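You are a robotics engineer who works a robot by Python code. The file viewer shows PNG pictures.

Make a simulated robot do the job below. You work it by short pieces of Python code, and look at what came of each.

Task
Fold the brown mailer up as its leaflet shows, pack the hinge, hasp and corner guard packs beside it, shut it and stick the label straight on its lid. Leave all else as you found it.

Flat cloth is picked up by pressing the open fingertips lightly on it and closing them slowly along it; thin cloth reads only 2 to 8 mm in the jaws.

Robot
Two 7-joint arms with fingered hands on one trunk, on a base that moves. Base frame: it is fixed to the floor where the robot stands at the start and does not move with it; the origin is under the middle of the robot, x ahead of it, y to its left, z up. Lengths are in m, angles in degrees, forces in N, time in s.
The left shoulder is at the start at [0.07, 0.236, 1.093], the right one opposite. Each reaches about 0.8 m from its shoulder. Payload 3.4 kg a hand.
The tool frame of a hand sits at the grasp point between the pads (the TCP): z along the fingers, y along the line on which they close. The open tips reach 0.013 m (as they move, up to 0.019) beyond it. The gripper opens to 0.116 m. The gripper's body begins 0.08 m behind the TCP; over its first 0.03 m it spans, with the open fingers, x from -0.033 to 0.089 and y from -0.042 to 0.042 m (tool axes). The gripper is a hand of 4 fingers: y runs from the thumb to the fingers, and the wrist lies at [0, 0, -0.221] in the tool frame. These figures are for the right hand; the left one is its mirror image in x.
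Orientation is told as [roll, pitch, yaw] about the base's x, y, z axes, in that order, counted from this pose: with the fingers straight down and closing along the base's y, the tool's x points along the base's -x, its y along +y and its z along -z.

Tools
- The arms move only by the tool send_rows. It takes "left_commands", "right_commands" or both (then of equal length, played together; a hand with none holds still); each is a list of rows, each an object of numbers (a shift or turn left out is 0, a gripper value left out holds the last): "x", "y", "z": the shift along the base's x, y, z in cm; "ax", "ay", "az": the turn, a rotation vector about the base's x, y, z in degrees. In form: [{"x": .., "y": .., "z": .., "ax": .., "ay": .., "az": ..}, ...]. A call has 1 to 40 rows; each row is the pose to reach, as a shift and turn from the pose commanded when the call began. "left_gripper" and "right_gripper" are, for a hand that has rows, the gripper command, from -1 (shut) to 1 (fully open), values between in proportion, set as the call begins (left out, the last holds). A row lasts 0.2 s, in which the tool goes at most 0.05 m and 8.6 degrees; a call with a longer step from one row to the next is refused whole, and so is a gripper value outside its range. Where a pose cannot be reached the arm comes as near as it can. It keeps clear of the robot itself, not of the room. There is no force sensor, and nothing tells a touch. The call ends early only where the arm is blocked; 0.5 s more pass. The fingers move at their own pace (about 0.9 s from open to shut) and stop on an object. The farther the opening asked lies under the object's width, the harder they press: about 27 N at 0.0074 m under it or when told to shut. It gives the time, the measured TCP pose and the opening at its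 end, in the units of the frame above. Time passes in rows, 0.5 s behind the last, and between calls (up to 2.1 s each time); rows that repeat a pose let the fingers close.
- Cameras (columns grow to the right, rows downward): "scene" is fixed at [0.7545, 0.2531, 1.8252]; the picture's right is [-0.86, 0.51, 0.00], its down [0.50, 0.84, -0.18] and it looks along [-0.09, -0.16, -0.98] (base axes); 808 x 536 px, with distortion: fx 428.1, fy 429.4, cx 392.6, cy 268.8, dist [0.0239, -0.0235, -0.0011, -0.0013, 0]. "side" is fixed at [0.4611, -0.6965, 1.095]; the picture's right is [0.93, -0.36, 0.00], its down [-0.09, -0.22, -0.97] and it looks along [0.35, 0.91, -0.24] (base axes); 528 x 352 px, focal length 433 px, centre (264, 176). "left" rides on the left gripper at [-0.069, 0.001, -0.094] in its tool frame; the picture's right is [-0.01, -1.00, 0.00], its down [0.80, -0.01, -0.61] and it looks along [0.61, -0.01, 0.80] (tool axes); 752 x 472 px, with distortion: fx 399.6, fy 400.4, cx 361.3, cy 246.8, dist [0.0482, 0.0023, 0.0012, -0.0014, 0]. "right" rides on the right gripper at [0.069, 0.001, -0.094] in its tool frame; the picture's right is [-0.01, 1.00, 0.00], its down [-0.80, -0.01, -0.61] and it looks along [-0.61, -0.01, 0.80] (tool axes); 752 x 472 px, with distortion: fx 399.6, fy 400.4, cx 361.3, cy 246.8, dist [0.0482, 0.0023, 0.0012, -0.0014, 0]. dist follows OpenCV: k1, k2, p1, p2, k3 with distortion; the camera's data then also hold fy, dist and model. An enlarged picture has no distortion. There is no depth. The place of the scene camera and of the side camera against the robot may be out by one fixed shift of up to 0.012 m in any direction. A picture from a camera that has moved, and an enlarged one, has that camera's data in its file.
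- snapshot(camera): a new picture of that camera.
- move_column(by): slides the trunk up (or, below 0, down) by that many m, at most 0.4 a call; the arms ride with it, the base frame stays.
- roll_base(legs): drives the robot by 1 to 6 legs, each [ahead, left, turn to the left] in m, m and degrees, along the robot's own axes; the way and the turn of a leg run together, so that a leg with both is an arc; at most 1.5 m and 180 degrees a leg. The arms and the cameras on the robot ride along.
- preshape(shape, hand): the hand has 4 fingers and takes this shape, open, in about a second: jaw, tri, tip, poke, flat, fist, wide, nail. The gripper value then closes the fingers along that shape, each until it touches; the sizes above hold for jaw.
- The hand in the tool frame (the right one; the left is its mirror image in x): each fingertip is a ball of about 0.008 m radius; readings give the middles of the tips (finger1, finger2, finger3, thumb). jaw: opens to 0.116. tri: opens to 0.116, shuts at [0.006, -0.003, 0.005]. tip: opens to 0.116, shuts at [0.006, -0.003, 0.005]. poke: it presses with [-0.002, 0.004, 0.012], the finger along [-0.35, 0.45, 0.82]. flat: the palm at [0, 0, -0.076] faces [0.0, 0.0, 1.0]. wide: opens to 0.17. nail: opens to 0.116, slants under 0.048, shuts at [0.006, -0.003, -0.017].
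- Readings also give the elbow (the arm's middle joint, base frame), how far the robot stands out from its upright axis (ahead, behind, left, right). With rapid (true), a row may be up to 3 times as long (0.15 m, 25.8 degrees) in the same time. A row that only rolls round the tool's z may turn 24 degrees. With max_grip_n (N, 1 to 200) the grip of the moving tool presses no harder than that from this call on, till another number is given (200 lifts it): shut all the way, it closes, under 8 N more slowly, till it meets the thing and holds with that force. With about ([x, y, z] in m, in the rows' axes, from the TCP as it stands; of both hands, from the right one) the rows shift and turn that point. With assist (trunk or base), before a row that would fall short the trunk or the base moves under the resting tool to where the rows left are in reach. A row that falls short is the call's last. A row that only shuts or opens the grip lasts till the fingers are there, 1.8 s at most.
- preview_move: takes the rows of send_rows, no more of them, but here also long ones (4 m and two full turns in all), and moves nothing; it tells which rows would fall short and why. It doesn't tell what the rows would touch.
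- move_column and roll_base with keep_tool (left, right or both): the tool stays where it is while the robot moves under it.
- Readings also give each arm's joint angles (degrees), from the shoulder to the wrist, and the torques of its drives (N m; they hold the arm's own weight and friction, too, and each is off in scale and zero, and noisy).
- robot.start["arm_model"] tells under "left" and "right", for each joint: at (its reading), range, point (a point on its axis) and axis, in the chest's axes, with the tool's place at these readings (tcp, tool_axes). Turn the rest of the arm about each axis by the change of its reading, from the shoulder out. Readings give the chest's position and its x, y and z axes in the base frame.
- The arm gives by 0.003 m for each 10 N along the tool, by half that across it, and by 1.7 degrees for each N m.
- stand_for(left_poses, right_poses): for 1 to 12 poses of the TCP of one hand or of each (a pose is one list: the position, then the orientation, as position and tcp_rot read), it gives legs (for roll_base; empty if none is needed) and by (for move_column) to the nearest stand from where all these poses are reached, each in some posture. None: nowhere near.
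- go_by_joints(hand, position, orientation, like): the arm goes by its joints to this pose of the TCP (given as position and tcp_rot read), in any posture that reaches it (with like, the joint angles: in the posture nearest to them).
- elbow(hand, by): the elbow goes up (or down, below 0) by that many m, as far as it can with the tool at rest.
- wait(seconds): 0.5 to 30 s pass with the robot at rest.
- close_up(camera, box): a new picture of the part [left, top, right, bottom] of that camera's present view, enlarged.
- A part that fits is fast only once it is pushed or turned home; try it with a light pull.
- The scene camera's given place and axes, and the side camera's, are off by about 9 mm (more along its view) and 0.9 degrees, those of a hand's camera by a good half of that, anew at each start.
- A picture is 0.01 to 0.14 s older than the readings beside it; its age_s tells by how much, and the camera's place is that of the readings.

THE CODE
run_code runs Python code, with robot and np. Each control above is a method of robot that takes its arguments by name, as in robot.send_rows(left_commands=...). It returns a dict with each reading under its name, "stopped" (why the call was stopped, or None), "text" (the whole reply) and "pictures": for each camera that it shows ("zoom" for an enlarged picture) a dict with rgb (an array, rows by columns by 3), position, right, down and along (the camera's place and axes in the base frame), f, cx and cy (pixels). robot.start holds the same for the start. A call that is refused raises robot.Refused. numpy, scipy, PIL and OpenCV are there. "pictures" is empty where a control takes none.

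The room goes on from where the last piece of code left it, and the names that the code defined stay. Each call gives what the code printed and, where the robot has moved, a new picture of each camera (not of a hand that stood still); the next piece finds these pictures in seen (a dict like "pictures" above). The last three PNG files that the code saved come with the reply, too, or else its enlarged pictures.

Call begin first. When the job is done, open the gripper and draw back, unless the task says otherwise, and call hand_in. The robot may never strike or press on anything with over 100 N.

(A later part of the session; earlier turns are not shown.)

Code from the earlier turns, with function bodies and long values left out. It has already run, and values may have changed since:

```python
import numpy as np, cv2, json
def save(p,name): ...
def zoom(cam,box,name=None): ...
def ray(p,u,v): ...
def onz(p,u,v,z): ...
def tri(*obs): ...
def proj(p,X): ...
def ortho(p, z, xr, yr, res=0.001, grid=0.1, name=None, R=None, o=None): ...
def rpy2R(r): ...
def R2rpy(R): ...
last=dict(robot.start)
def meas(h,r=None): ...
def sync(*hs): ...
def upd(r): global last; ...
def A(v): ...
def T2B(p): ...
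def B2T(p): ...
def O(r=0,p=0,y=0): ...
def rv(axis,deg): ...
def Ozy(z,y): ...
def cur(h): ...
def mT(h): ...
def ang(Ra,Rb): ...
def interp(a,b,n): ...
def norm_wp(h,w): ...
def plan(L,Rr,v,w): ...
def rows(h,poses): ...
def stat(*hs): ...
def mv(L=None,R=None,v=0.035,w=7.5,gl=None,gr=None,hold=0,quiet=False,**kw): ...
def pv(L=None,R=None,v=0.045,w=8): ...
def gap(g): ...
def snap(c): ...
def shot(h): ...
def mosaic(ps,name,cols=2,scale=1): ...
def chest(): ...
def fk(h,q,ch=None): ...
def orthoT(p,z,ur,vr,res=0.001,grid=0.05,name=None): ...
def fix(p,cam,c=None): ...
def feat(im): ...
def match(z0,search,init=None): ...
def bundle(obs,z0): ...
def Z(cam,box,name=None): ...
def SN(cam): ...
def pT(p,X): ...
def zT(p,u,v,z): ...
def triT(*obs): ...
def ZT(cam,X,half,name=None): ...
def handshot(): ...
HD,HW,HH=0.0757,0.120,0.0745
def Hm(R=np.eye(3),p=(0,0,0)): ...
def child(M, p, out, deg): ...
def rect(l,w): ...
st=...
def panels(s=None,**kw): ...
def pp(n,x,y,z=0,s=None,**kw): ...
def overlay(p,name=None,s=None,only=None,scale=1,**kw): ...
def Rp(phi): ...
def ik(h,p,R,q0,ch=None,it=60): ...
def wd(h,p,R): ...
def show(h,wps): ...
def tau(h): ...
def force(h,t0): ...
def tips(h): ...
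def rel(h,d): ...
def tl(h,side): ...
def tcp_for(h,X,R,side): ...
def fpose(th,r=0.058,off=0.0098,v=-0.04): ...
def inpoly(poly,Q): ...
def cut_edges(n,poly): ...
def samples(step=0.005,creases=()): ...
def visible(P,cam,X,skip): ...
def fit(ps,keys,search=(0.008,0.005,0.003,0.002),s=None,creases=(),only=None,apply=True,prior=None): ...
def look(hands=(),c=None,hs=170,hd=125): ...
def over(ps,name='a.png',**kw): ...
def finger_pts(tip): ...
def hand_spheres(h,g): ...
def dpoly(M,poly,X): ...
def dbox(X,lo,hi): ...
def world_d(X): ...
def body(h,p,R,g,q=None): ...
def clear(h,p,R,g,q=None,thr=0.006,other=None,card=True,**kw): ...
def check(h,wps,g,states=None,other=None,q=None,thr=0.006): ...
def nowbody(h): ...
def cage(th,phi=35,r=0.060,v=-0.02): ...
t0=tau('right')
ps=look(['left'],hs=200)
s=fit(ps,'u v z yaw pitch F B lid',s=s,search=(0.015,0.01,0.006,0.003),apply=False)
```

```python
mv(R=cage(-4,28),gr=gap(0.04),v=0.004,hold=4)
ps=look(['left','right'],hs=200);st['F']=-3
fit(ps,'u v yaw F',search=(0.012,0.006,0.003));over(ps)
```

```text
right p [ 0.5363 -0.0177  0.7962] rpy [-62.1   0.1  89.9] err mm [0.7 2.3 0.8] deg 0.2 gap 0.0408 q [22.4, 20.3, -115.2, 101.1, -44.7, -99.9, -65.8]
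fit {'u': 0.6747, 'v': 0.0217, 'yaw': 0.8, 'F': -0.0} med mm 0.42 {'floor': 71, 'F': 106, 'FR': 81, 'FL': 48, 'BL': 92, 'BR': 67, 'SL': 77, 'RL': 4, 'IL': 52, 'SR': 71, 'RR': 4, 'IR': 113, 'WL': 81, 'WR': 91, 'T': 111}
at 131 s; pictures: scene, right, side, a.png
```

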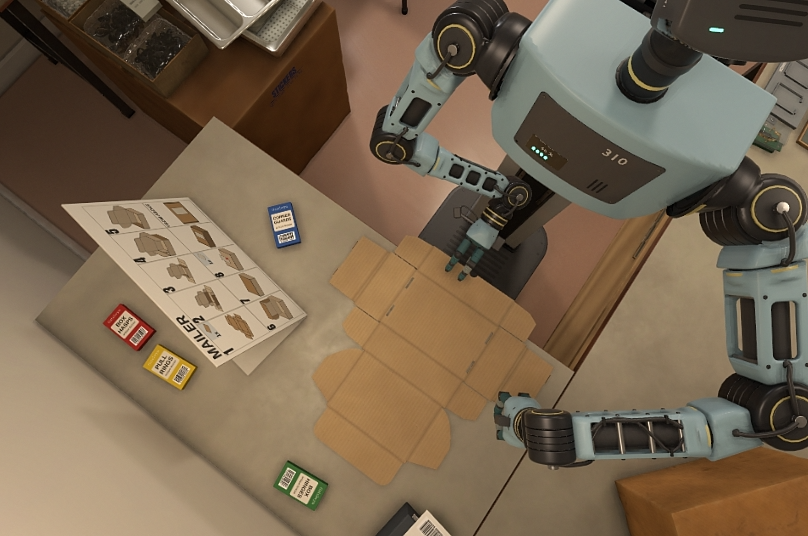

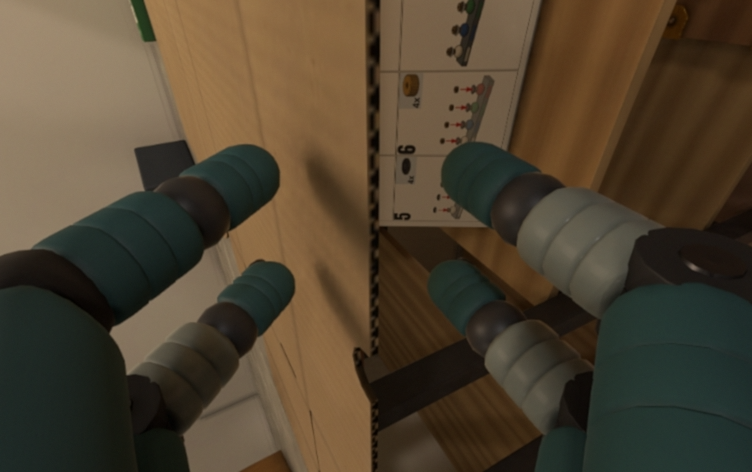

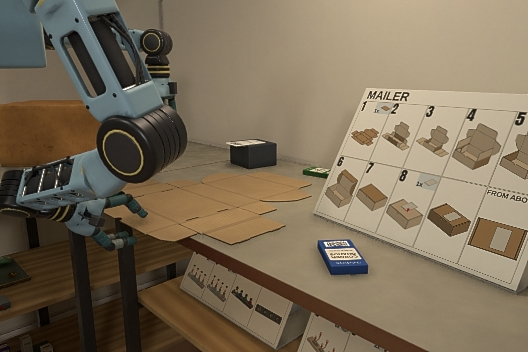

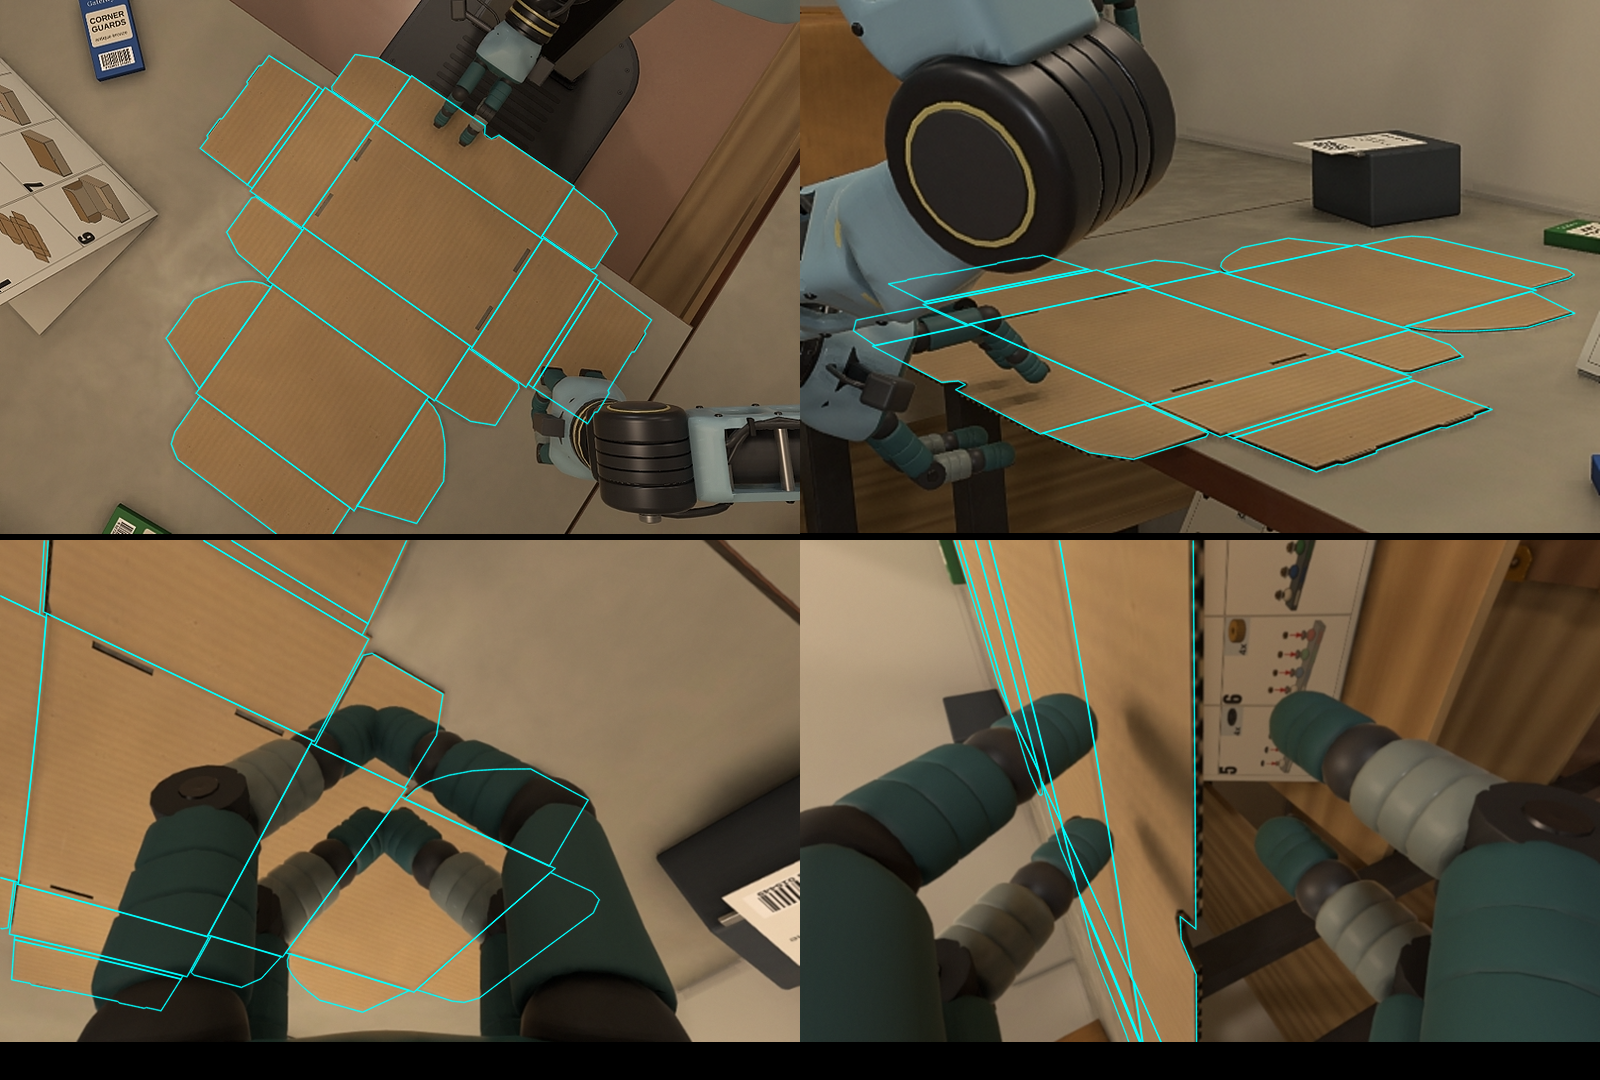

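```python
def press(h,p,R,depth=0.006,z0=0.8165,above=0.02):
    P=lambda z:(A([p[0],p[1],z]),R)
    mv(**{h[0].upper():[P(z0+0.06),P(z0+0.012)]},quiet=True)
    mv(**{h[0].upper():P(z0-depth)},v=0.006,quiet=True)
press('left',(0.705,0.075),O(0,0,90),0.008);stat('left')
def fpose(th,r=0.060,off=0.0105,v=-0.045):
    R=Rp(35+max(th,0)*60/115);X=pp('F',r,v-st['v'] if False else -(v-st['v']),-off,F=th)
    return (tcp_for('right',X,R,1),R)
mv(R=fpose(-4),v=0.01,quiet=True)
def meas_F(g,keys='u v yaw F',name=None):
    ps=look(['right'],hs=200);st['F']=g
    fit(ps,keys,search=(0.012,0.008,0.005,0.003))
    if name: over(ps,name)
mv(R=[fpose(t) for t in range(0,93,6)],v=0.012);meas_F(88)
mv(R=[fpose(t) for t in range(84,47,-6)],v=0.012,hold=2);meas_F(62,name='a.png')
```

```text
left p [0.7045 0.0743 0.8164] rpy [-0.2 -0.1 90.1] err mm [-0.5 -0.7  7.9] deg 0.2 gap 0.0 q [63.6, 21.9, -97.0, 85.6, 65.7, -72.4, -110.8]
right p [ 0.6163 -0.0448  0.8656] rpy [-7.9  0.  90.3] err mm [-0.5  1.   0.5] deg 0.3 gap 0.0404 q [40.8, 32.4, -77.3, 118.5, 39.1, -93.3, -101.4]
fit {'u': 0.6769, 'v': 0.0205, 'yaw': 1.7, 'F': 84.8} med mm 0.36 {'floor': 25, 'F': 59, 'FR': 61, 'FL': 44, 'BL': 46, 'BR': 67, 'SL': 31, 'RL': 2, 'IL': 46, 'SR': 45, 'RR': 4, 'IR': 102, 'WL': 78, 'WR': 75, 'T': 102}
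right p [ 0.5758 -0.0479  0.8535] rpy [-30.1  -0.1  90. ] err mm [-0.3  0.8  1.9] deg 0.2 gap 0.0405 q [34.1, 35.6, -94.2, 129.3, 1.6, -93.4, -86.5]
fit {'u': 0.677, 'v': 0.0203, 'yaw': 1.7, 'F': 51.2} med mm 0.37 {'floor': 36, 'F': 83, 'FR': 63, 'FL': 44, 'BL': 46, 'BR': 67, 'SL': 37, 'RL': 2, 'IL': 77, 'SR': 58, 'RR': 4, 'IR': 102, 'WL': 90, 'WR': 75, 'T': 111}
at 142 s; pictures: scene, right, left, side, a.png
```

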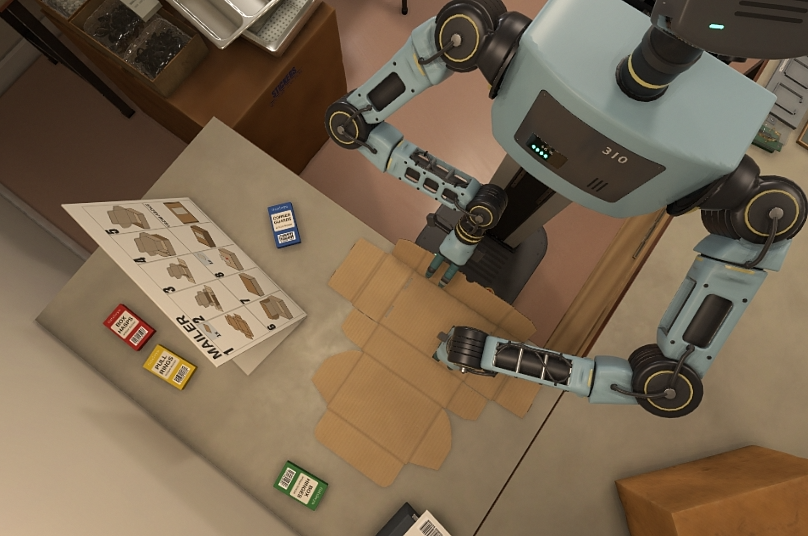

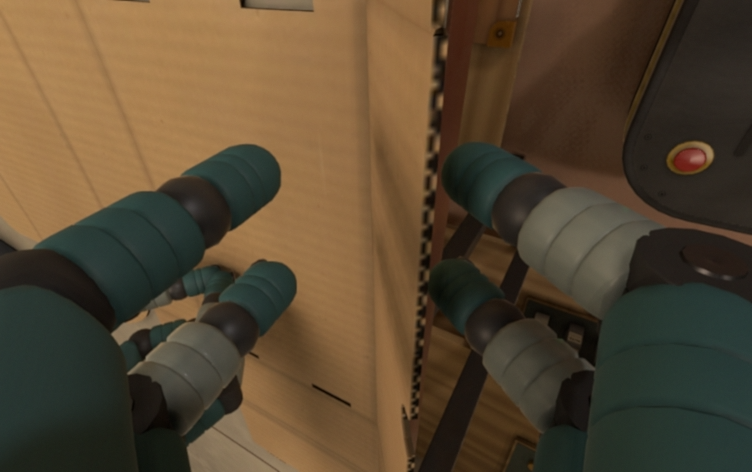

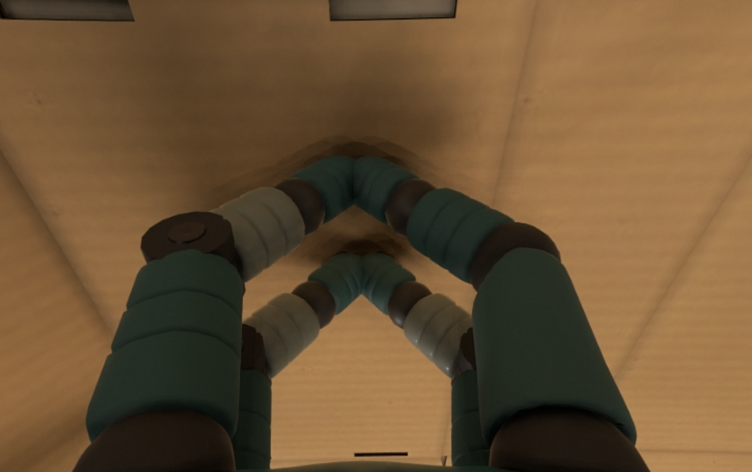

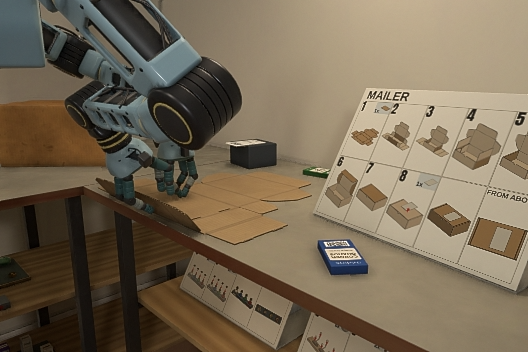

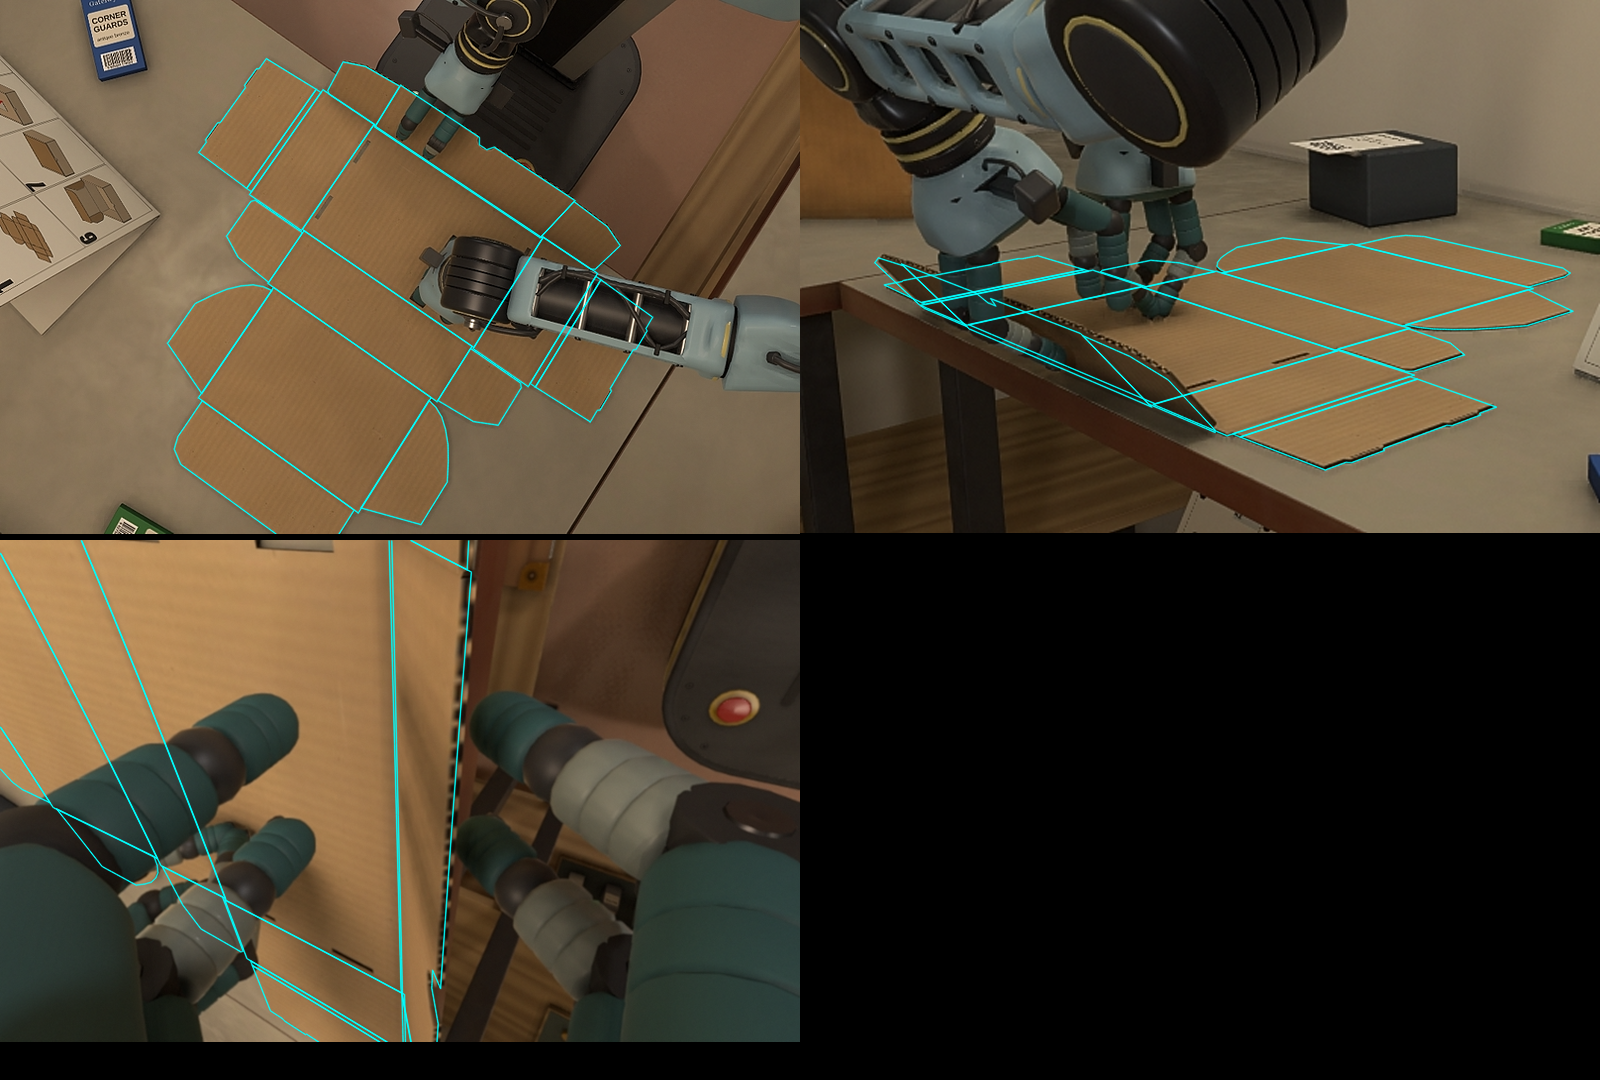

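```python
mv(R=[fpose(t) for t in range(54,93,6)],v=0.012,quiet=True);meas_F(86)
upd(robot.wait(seconds=10));meas_F(86)
mv(R=[fpose(t) for t in range(84,41,-6)],v=0.012,hold=2,quiet=True);meas_F(56)
upd(robot.wait(seconds=8));meas_F(st['F'],name='a.png')
```

```text
fit {'u': 0.6769, 'v': 0.0204, 'yaw': 1.7, 'F': 87.1} med mm 0.37 {'floor': 26, 'F': 52, 'FR': 63, 'FL': 48, 'BL': 49, 'BR': 67, 'SL': 39, 'RL': 2, 'IL': 47, 'SR': 44, 'RR': 4, 'IR': 102, 'WL': 78, 'WR': 75, 'T': 102}
fit {'u': 0.6769, 'v': 0.0204, 'yaw': 1.7, 'F': 88.3} med mm 0.43 {'floor': 28, 'F': 52, 'FR': 61, 'FL': 46, 'BL': 49, 'BR': 67, 'SL': 39, 'RL': 2, 'IL': 47, 'SR': 45, 'RR': 3, 'IR': 102, 'WL': 78, 'WR': 75, 'T': 102}
fit {'u': 0.6769, 'v': 0.0203, 'yaw': 1.7, 'F': 66.7} med mm 0.41 {'floor': 27, 'F': 67, 'FR': 64, 'FL': 44, 'BL': 45, 'BR': 67, 'SL': 39, 'RL': 3, 'IL': 80, 'SR': 56, 'RR': 4, 'IR': 102, 'WL': 92, 'WR': 75, 'T': 118}
fit {'u': 0.6769, 'v': 0.0203, 'yaw': 1.7, 'F': 67.0} med mm 0.40 {'floor': 28, 'F': 69, 'FR': 65, 'FL': 43, 'BL': 45, 'BR': 67, 'SL': 40, 'RL': 3, 'IL': 81, 'SR': 57, 'RR': 4, 'IR': 102, 'WL': 92, 'WR': 75, 'T': 119}
at 164 s; pictures: scene, right, side, a.png
```

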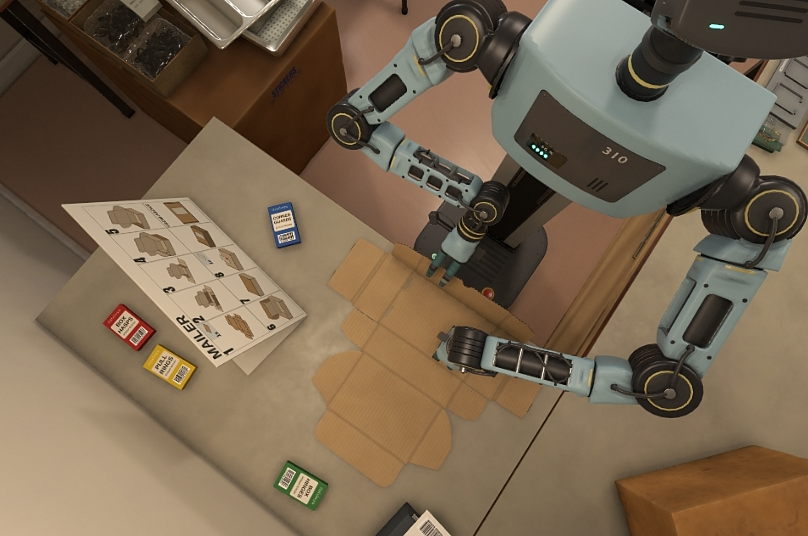

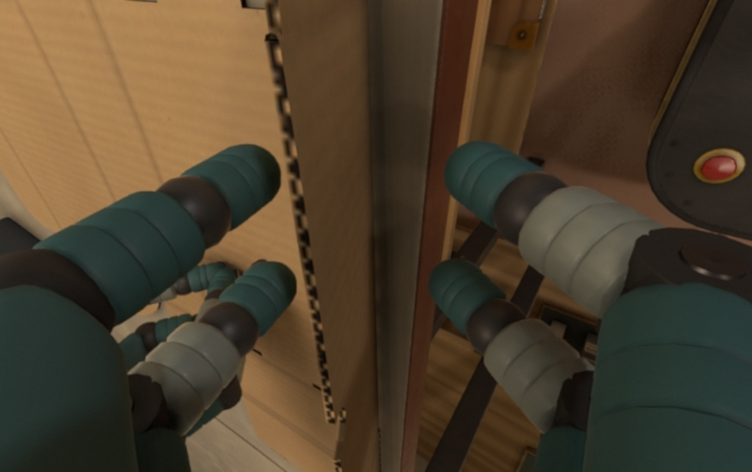

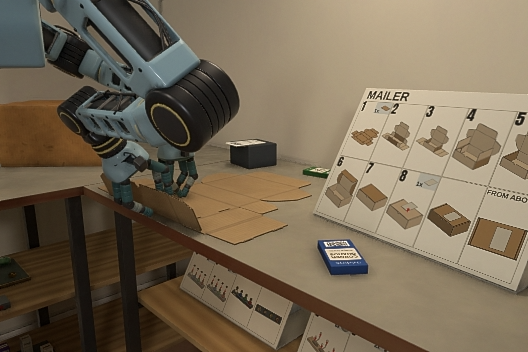

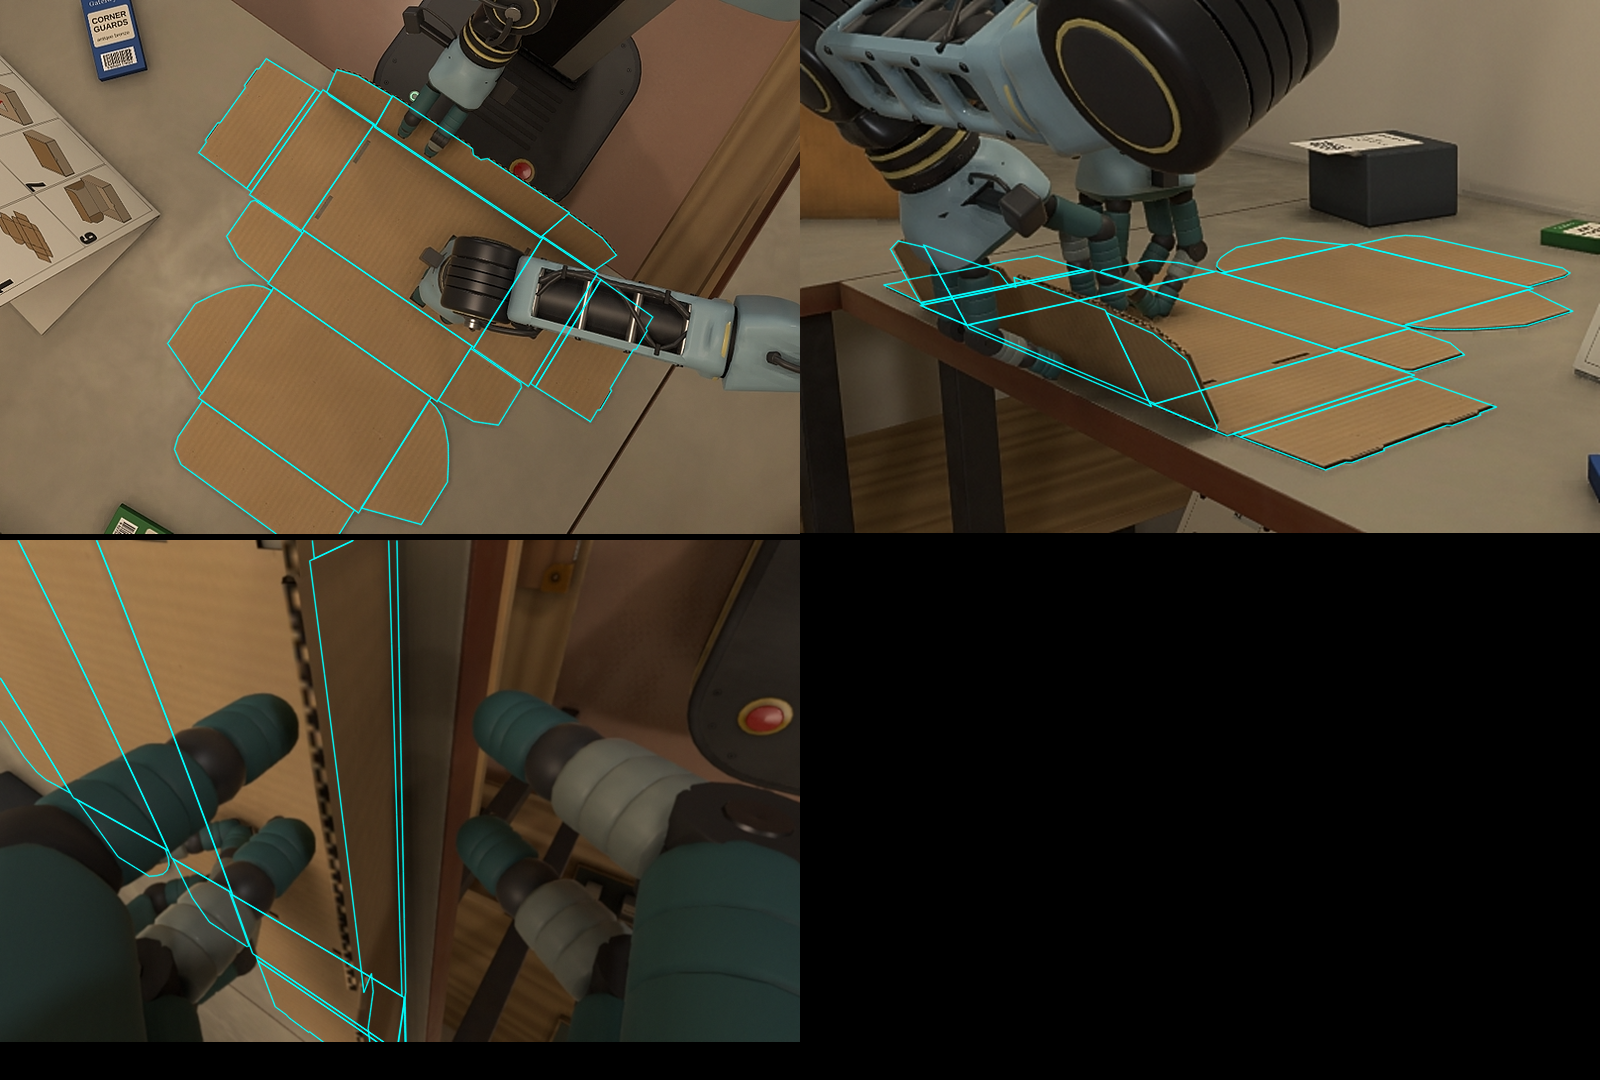

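```python
def Rz(d): return rv([0,0,1],d) if d else np.eye(3)
def bx(x,y,z=0): return A([st['u'],st['v'],st['z']])+Rz(st['yaw'])@A([x,y,z])
def tipped(b):
    c=bx(HD-HD*np.cos(np.radians(b)),0,HD*np.sin(np.radians(b)))
    return dict(u=c[0],v=c[1],z=c[2],pitch=b,B=b)
def bpose(b,r=0.061,y=0.055):
    k=tipped(b);R=Rz(st['yaw'])@Rp(67+b*0.6);X=pp('F',r,y,0,**k)
    return (X-R@A([0,0,0.005]),R)
Lp=(bx(HD+0.05,0.06,0.019),O(0,0,92))
q=check('left',[((0.72,0.08,0.88),O(0,0,92)),(Lp[0]+A([0,0,0.05]),None),Lp],0)
for b in (0,30,45,55,62): print(b,clear('left',*Lp,0,q,thr=0.03,**tipped(b)))
bs=[0,15,30,45,55,62]
check('right',[bpose(b) for b in bs],0.003,[tipped(b) for b in bs],other=body('left',*Lp,0,q));
```

```text
0 [0.72 0.08 0.88] d 0.447 [  69   25  -93   91   71  -79 -110]  []
1 [0.801 0.084 0.866] d 0.521 [  70   15  -91   64   75  -76 -127]  []
2 [0.801 0.084 0.816] d 0.539 [  65   10  -92   55   74  -71 -130]  ['nail0-table:2', 'nail0-B:-1']
0 ['nail0-table:2', 'nail0-B:-1', 'tip2-lid:11', 'mid3-WL:29']
30 ['nail0-table:2', 'nail0-B:-1', 'tip2-lid:11', 'mid3-WL:29']
45 ['nail0-table:2', 'nail2-B:-1', 'tip2-lid:11', 'mid3-WL:29']
55 ['nail0-table:2', 'prox0-floor:27', 'nail2-B:-1', 'tip2-lid:11', 'mid3-WL:29']
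62 ['nail0-table:2', 'prox0-floor:21', 'wrist-F:29', 'nail0-B:-1', 'tip2-lid:11', 'mid3-WL:29']
Traceback (most recent call last):
  File "code32", line 13, in <module>
    check('right',[bpose(b) for b in bs],0.003,[tipped(b) for b in bs],other=body('left',*Lp,0,q));
                   ~~~~~^^^
  File "code32", line 7, in bpose
    k=tipped(b);R=Rz(st['yaw'])@Rp(67+b*0.6);X=pp('F',r,y,0,**k)
                                               ~~^^^^^^^^^^^^^^^
TypeError: pp() got multiple values for argument 'z'
at 164 s; pictures: none, as the robot has not moved
```

```python
def pp(n,a,b,c=0,s=None,**kw): return (panels(s,**kw)[n][0]@A([a,b,c,1]))[:3]
Lp=(bx(HD+0.046,0.06,0.019),O(0,0,92))
mv(L=rel('left',(0,0,0.07)),quiet=True)
mv(R=[(bpose(0)[0]+A([0,0,0.0]),bpose(0)[1])],v=0.008)
upd(robot.move_column(by=-0.03,keep_tool='both'));sync();print(last['chest position'])
q=check('left',[(Lp[0]+A([0,0,0.05]),None),Lp],0)
check('right',[bpose(b) for b in bs],0.003,[tipped(b) for b in bs],other=body('left',*Lp,0,q));
```

```text
right p [ 0.579  -0.0367  0.8603] rpy [-23.1   0.   91.8] err mm [1.8 1.  2.4] deg 0.1 gap 0.0403 q [36.2, 33.6, -89.7, 128.6, 13.1, -94.2, -90.7]
[0.2459, 0.1273, 1.2326]
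0 [0.797 0.084 0.866] d 0.506 [  73   17  -91   70   76  -79 -126]  []
1 [0.797 0.084 0.816] d 0.523 [  68   14  -92   63   74  -74 -126]  ['nail0-table:2', 'nail0-B:-1']
0 [ 0.577 -0.038  0.858] d 0.286 [ 38  34 -88 133  16 -98 -91]  ['tip0-F:-1']
1 [ 0.598 -0.037  0.902] d 0.293 [  43   32  -75  131   37 -104  -96]  ['tip2-F:-1']
2 [ 0.63  -0.036  0.938] d 0.331 [  48   28  -66  122   53 -109 -103]  ['tip1-F:-1']
3 [ 0.67  -0.035  0.966] d 0.391 [  54   22  -60  107   64 -113 -110]  ['tip2-F:-1']
4 [ 0.701 -0.034  0.978] d 0.438 [  58   18  -58   93   69 -115 -116]  ['tip0-F:-1']
5 [ 0.723 -0.033  0.983] d 0.473 [  63   15  -59   82   72 -115 -121]  ['tip0-F:-1', 'prox2-other:31']
at 168 s; pictures: scene, right, left, side
```

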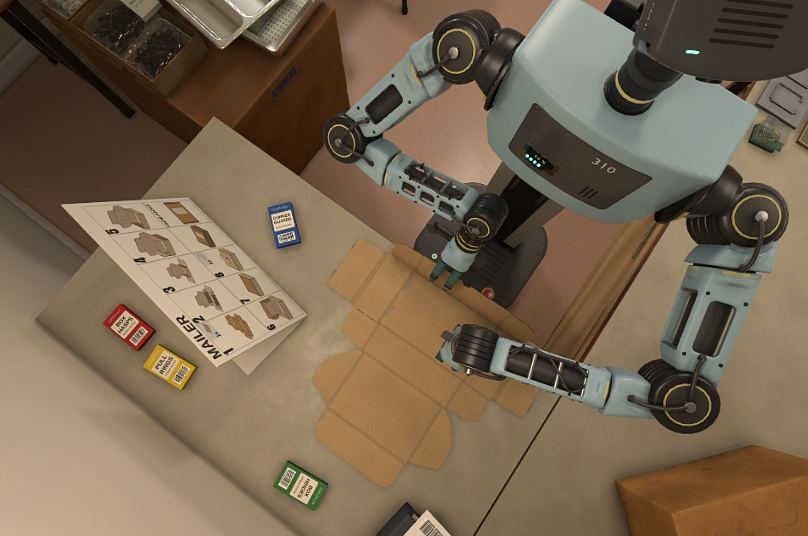

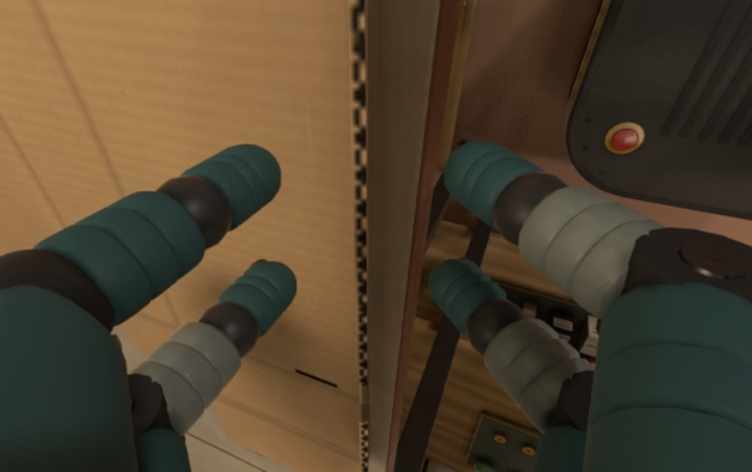

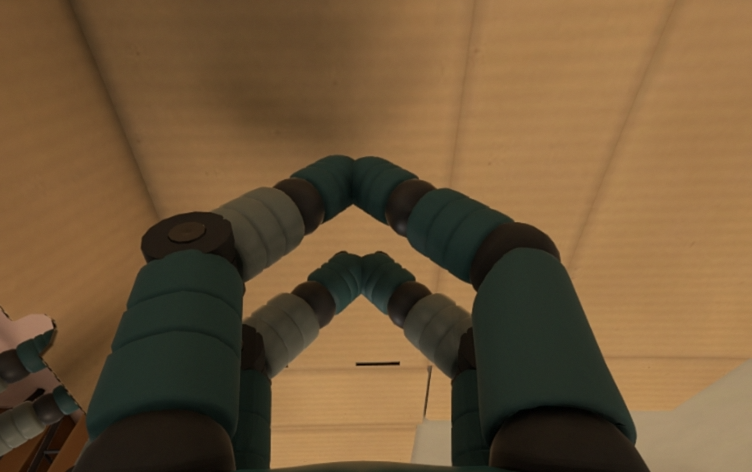

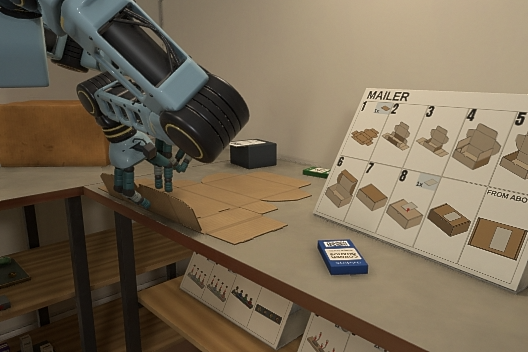

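```python
def bpose(b,r=0.062,y=0.055):
    k=tipped(b);R=Rz(st['yaw'])@Rp(67+b*0.55);X=pp('F',r,y,0,**k)
    return (X-R@A([0,0,0.005]),R)
press('left',Lp[0],Lp[1],0.008);stat('left')
mv(R=bpose(0),v=0.005,quiet=True)
mv(gr=-1,hold=5,max_grip_n=10)
pv(R=[bpose(b) for b in range(4,57,4)])
mv(R=[bpose(b) for b in range(4,29,4)],v=0.015)
ps=look(hs=200);over(ps,'b.png',**tipped(28))
```

```text
left p [0.7974 0.0828 0.816 ] rpy [-0.1 -0.3 91.9] err mm [ 0.6 -1.1  7.5] deg 0.3 gap 0.0 q [67.2, 13.6, -90.9, 62.3, 72.7, -74.5, -126.8]
right p [ 0.5748 -0.037   0.8583] rpy [-23.1   0.   91.9] err mm [-1.9  0.7 -0.6] deg 0.2 gap 0.0019 q [38.0, 33.7, -87.9, 132.4, 16.2, -98.1, -90.9]
every row is in reach
right fingertips at the last pose, as now bent (base frame): [[0.663, 0.224, 0.976], [0.647, 0.259, 0.976], [0.659, 0.264, 0.974], [0.675, 0.23, 0.974]]
right p [ 0.6244 -0.0356  0.9338] rpy [-7.3  0.  91.6] err mm [-0.9  0.7 -1.2] deg 0.3 gap 0.0024 q [53.1, 30.2, -72.4, 124.6, 54.6, -104.0, -97.7]
at 177 s; pictures: scene, right, left, side, b.png
```

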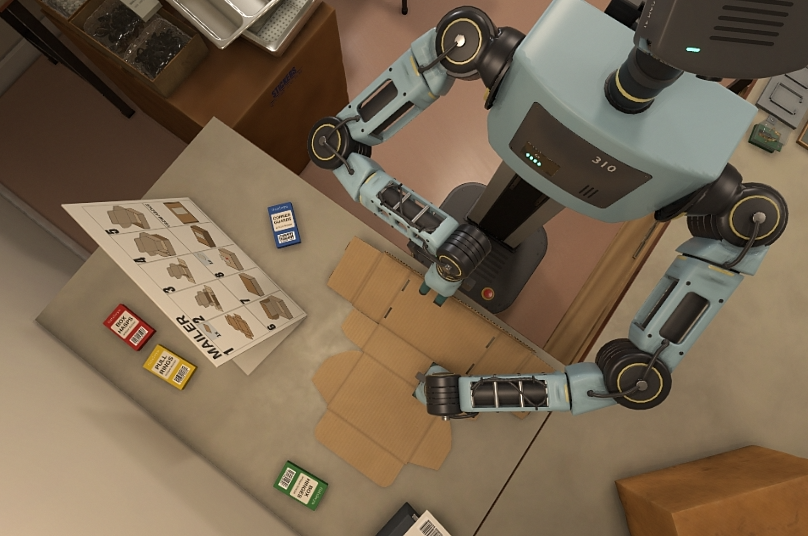

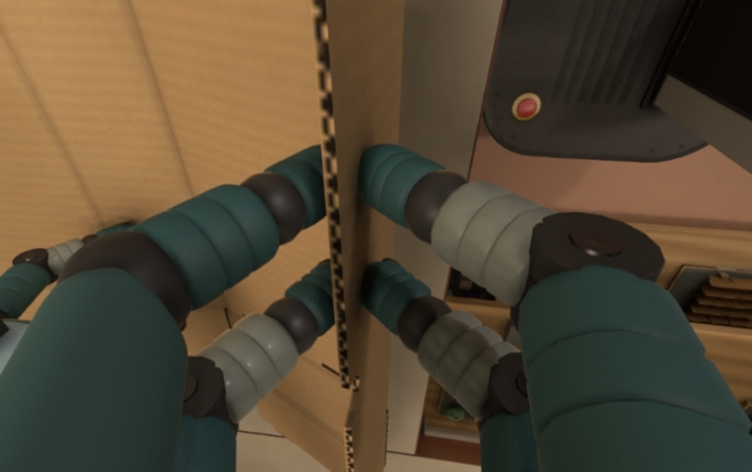

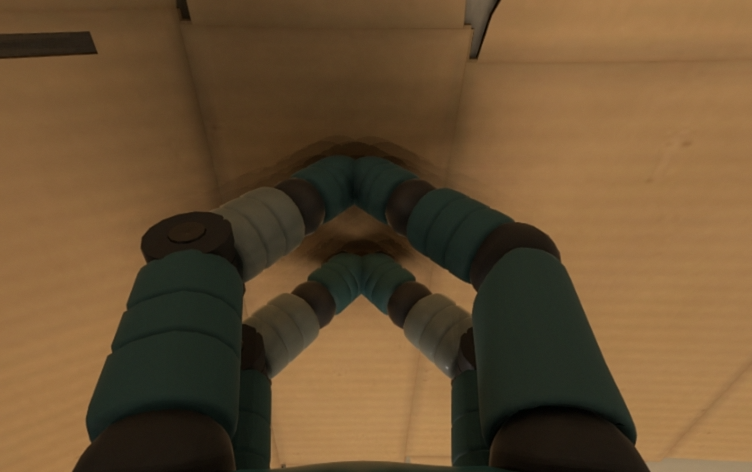

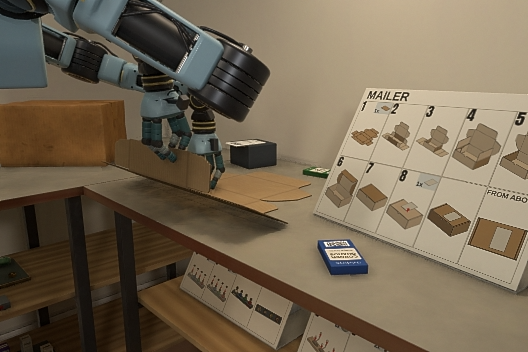

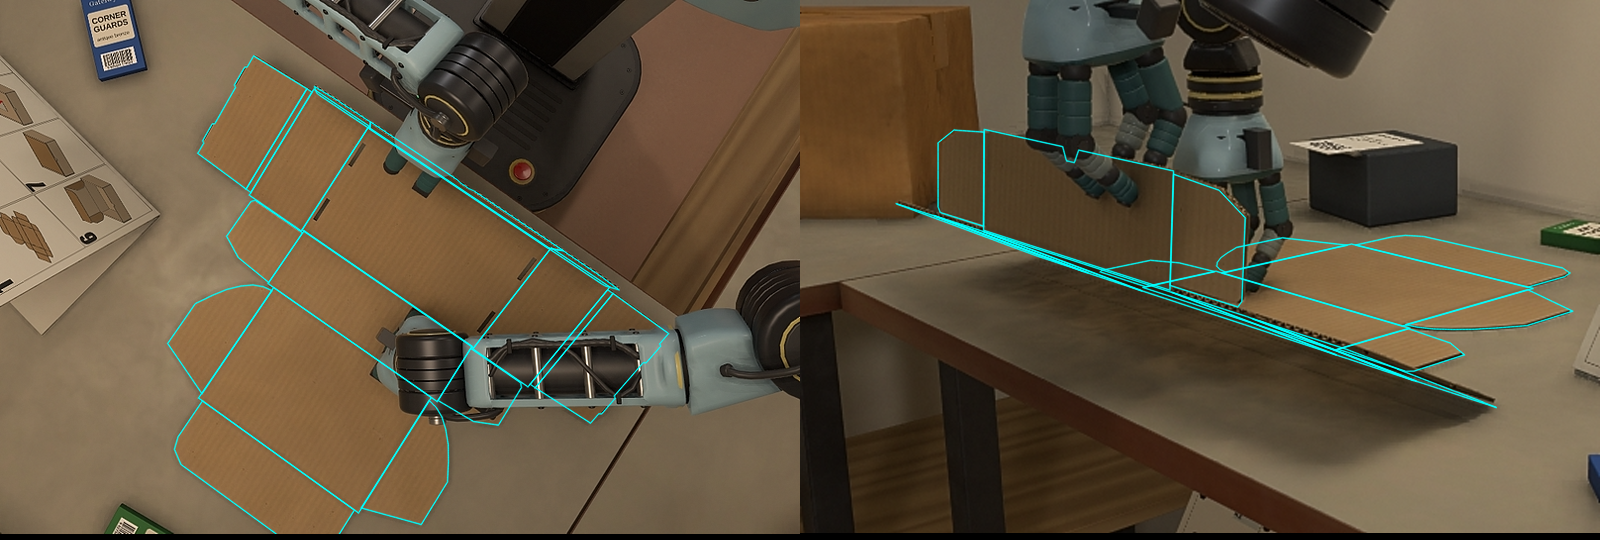

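```python
mv(R=[bpose(b) for b in (32,36,40,44,48,52,55,58)],v=0.015)
upd(robot.wait(seconds=20))
ps=look(hs=200);over(ps,'b.png',**tipped(58));print(clear('left',*mT('left'),last['left_fingertips'],last['left_joint angles'],thr=0.03,**tipped(58)))
```

```text
right p [ 0.7088 -0.0341  0.9808] rpy [ 9.5 -0.3 91.7] err mm [-1.5 -0.4 -0.5] deg 0.7 gap 0.0026 q [71.8, 22.4, -73.4, 91.8, 82.0, -103.4, -114.3]
['nail2-table:3', 'prox0-floor:22', 'nail2-B:-0', 'mid2-lid:16']
at 199 s; pictures: scene, right, side, b.png
```

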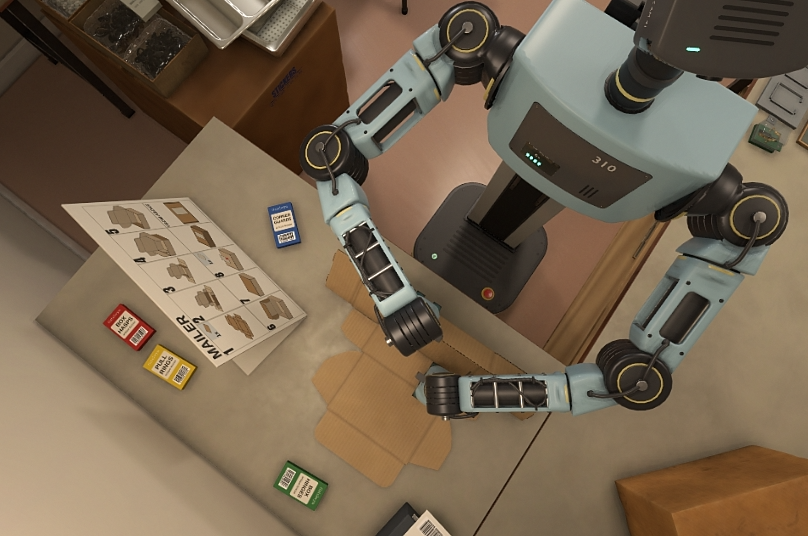

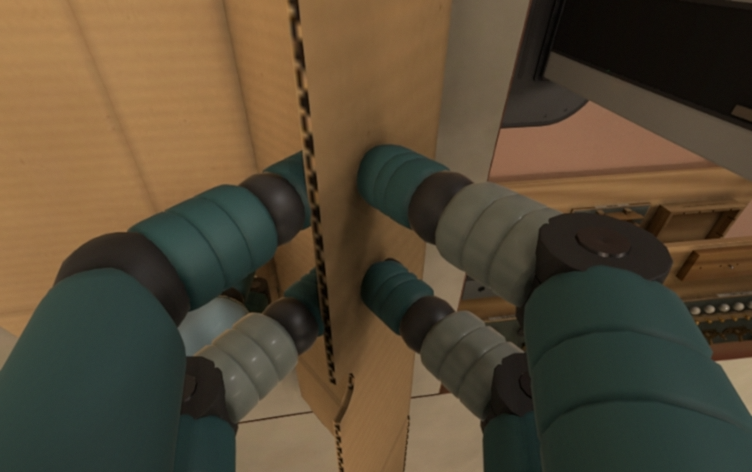

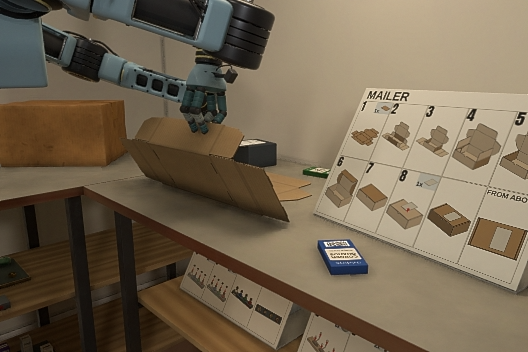

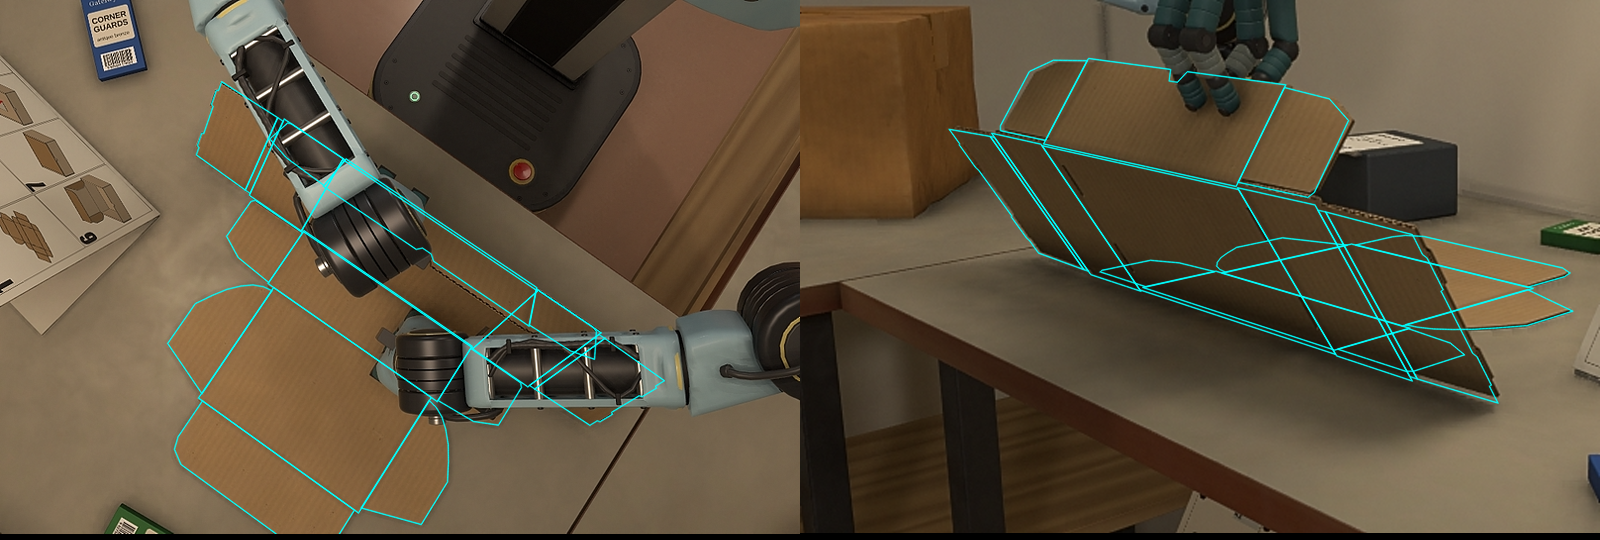

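```python
mv(R=[bpose(b) for b in (54,50,46,42,38,35)],v=0.015,quiet=True)
mv(L=[rel('left',(0,0,0.05)),((0.79,0.16,0.93),None),((0.76,0.25,0.98),O(0,0,110))])
mv(R=[bpose(b) for b in (31,27,23,19,15,11,7,3,0)],v=0.015)
mv(gr=gap(0.04),hold=4,quiet=True)
ps=look(['left'],hs=200);st['B']=30;st['lid']=-3
fit(ps,'u v yaw F B lid',search=(0.03,0.02,0.012,0.006,0.003));over(ps)
```

```text
left p [0.7628 0.251  0.9793] rpy [  0.3   0.2 110. ] err mm [ 2.8  1.  -0.7] deg 0.4 gap 0.0 q [79.7, 51.9, -82.1, 99.5, 83.8, -90.6, -113.0]
right p [ 0.5767 -0.0371  0.858 ] rpy [-22.8   0.1  91.6] err mm [-0.1  0.7 -0.9] deg 0.3 gap 0.0028 q [56.7, 32.2, -103.2, 133.1, 26.1, -93.7, -76.9]
fit {'u': 0.6808, 'v': 0.0195, 'yaw': 1.5, 'F': 60.9, 'B': 34.8, 'lid': -1.7} med mm 0.65 {'floor': 41, 'F': 62, 'FR': 80, 'FL': 72, 'BL': 73, 'BR': 75, 'SL': 68, 'RL': 4, 'IL': 83, 'SR': 58, 'RR': 4, 'IR': 104, 'WL': 82, 'WR': 79, 'T': 102}
at 209 s; pictures: scene, right, left, side, a.png
```

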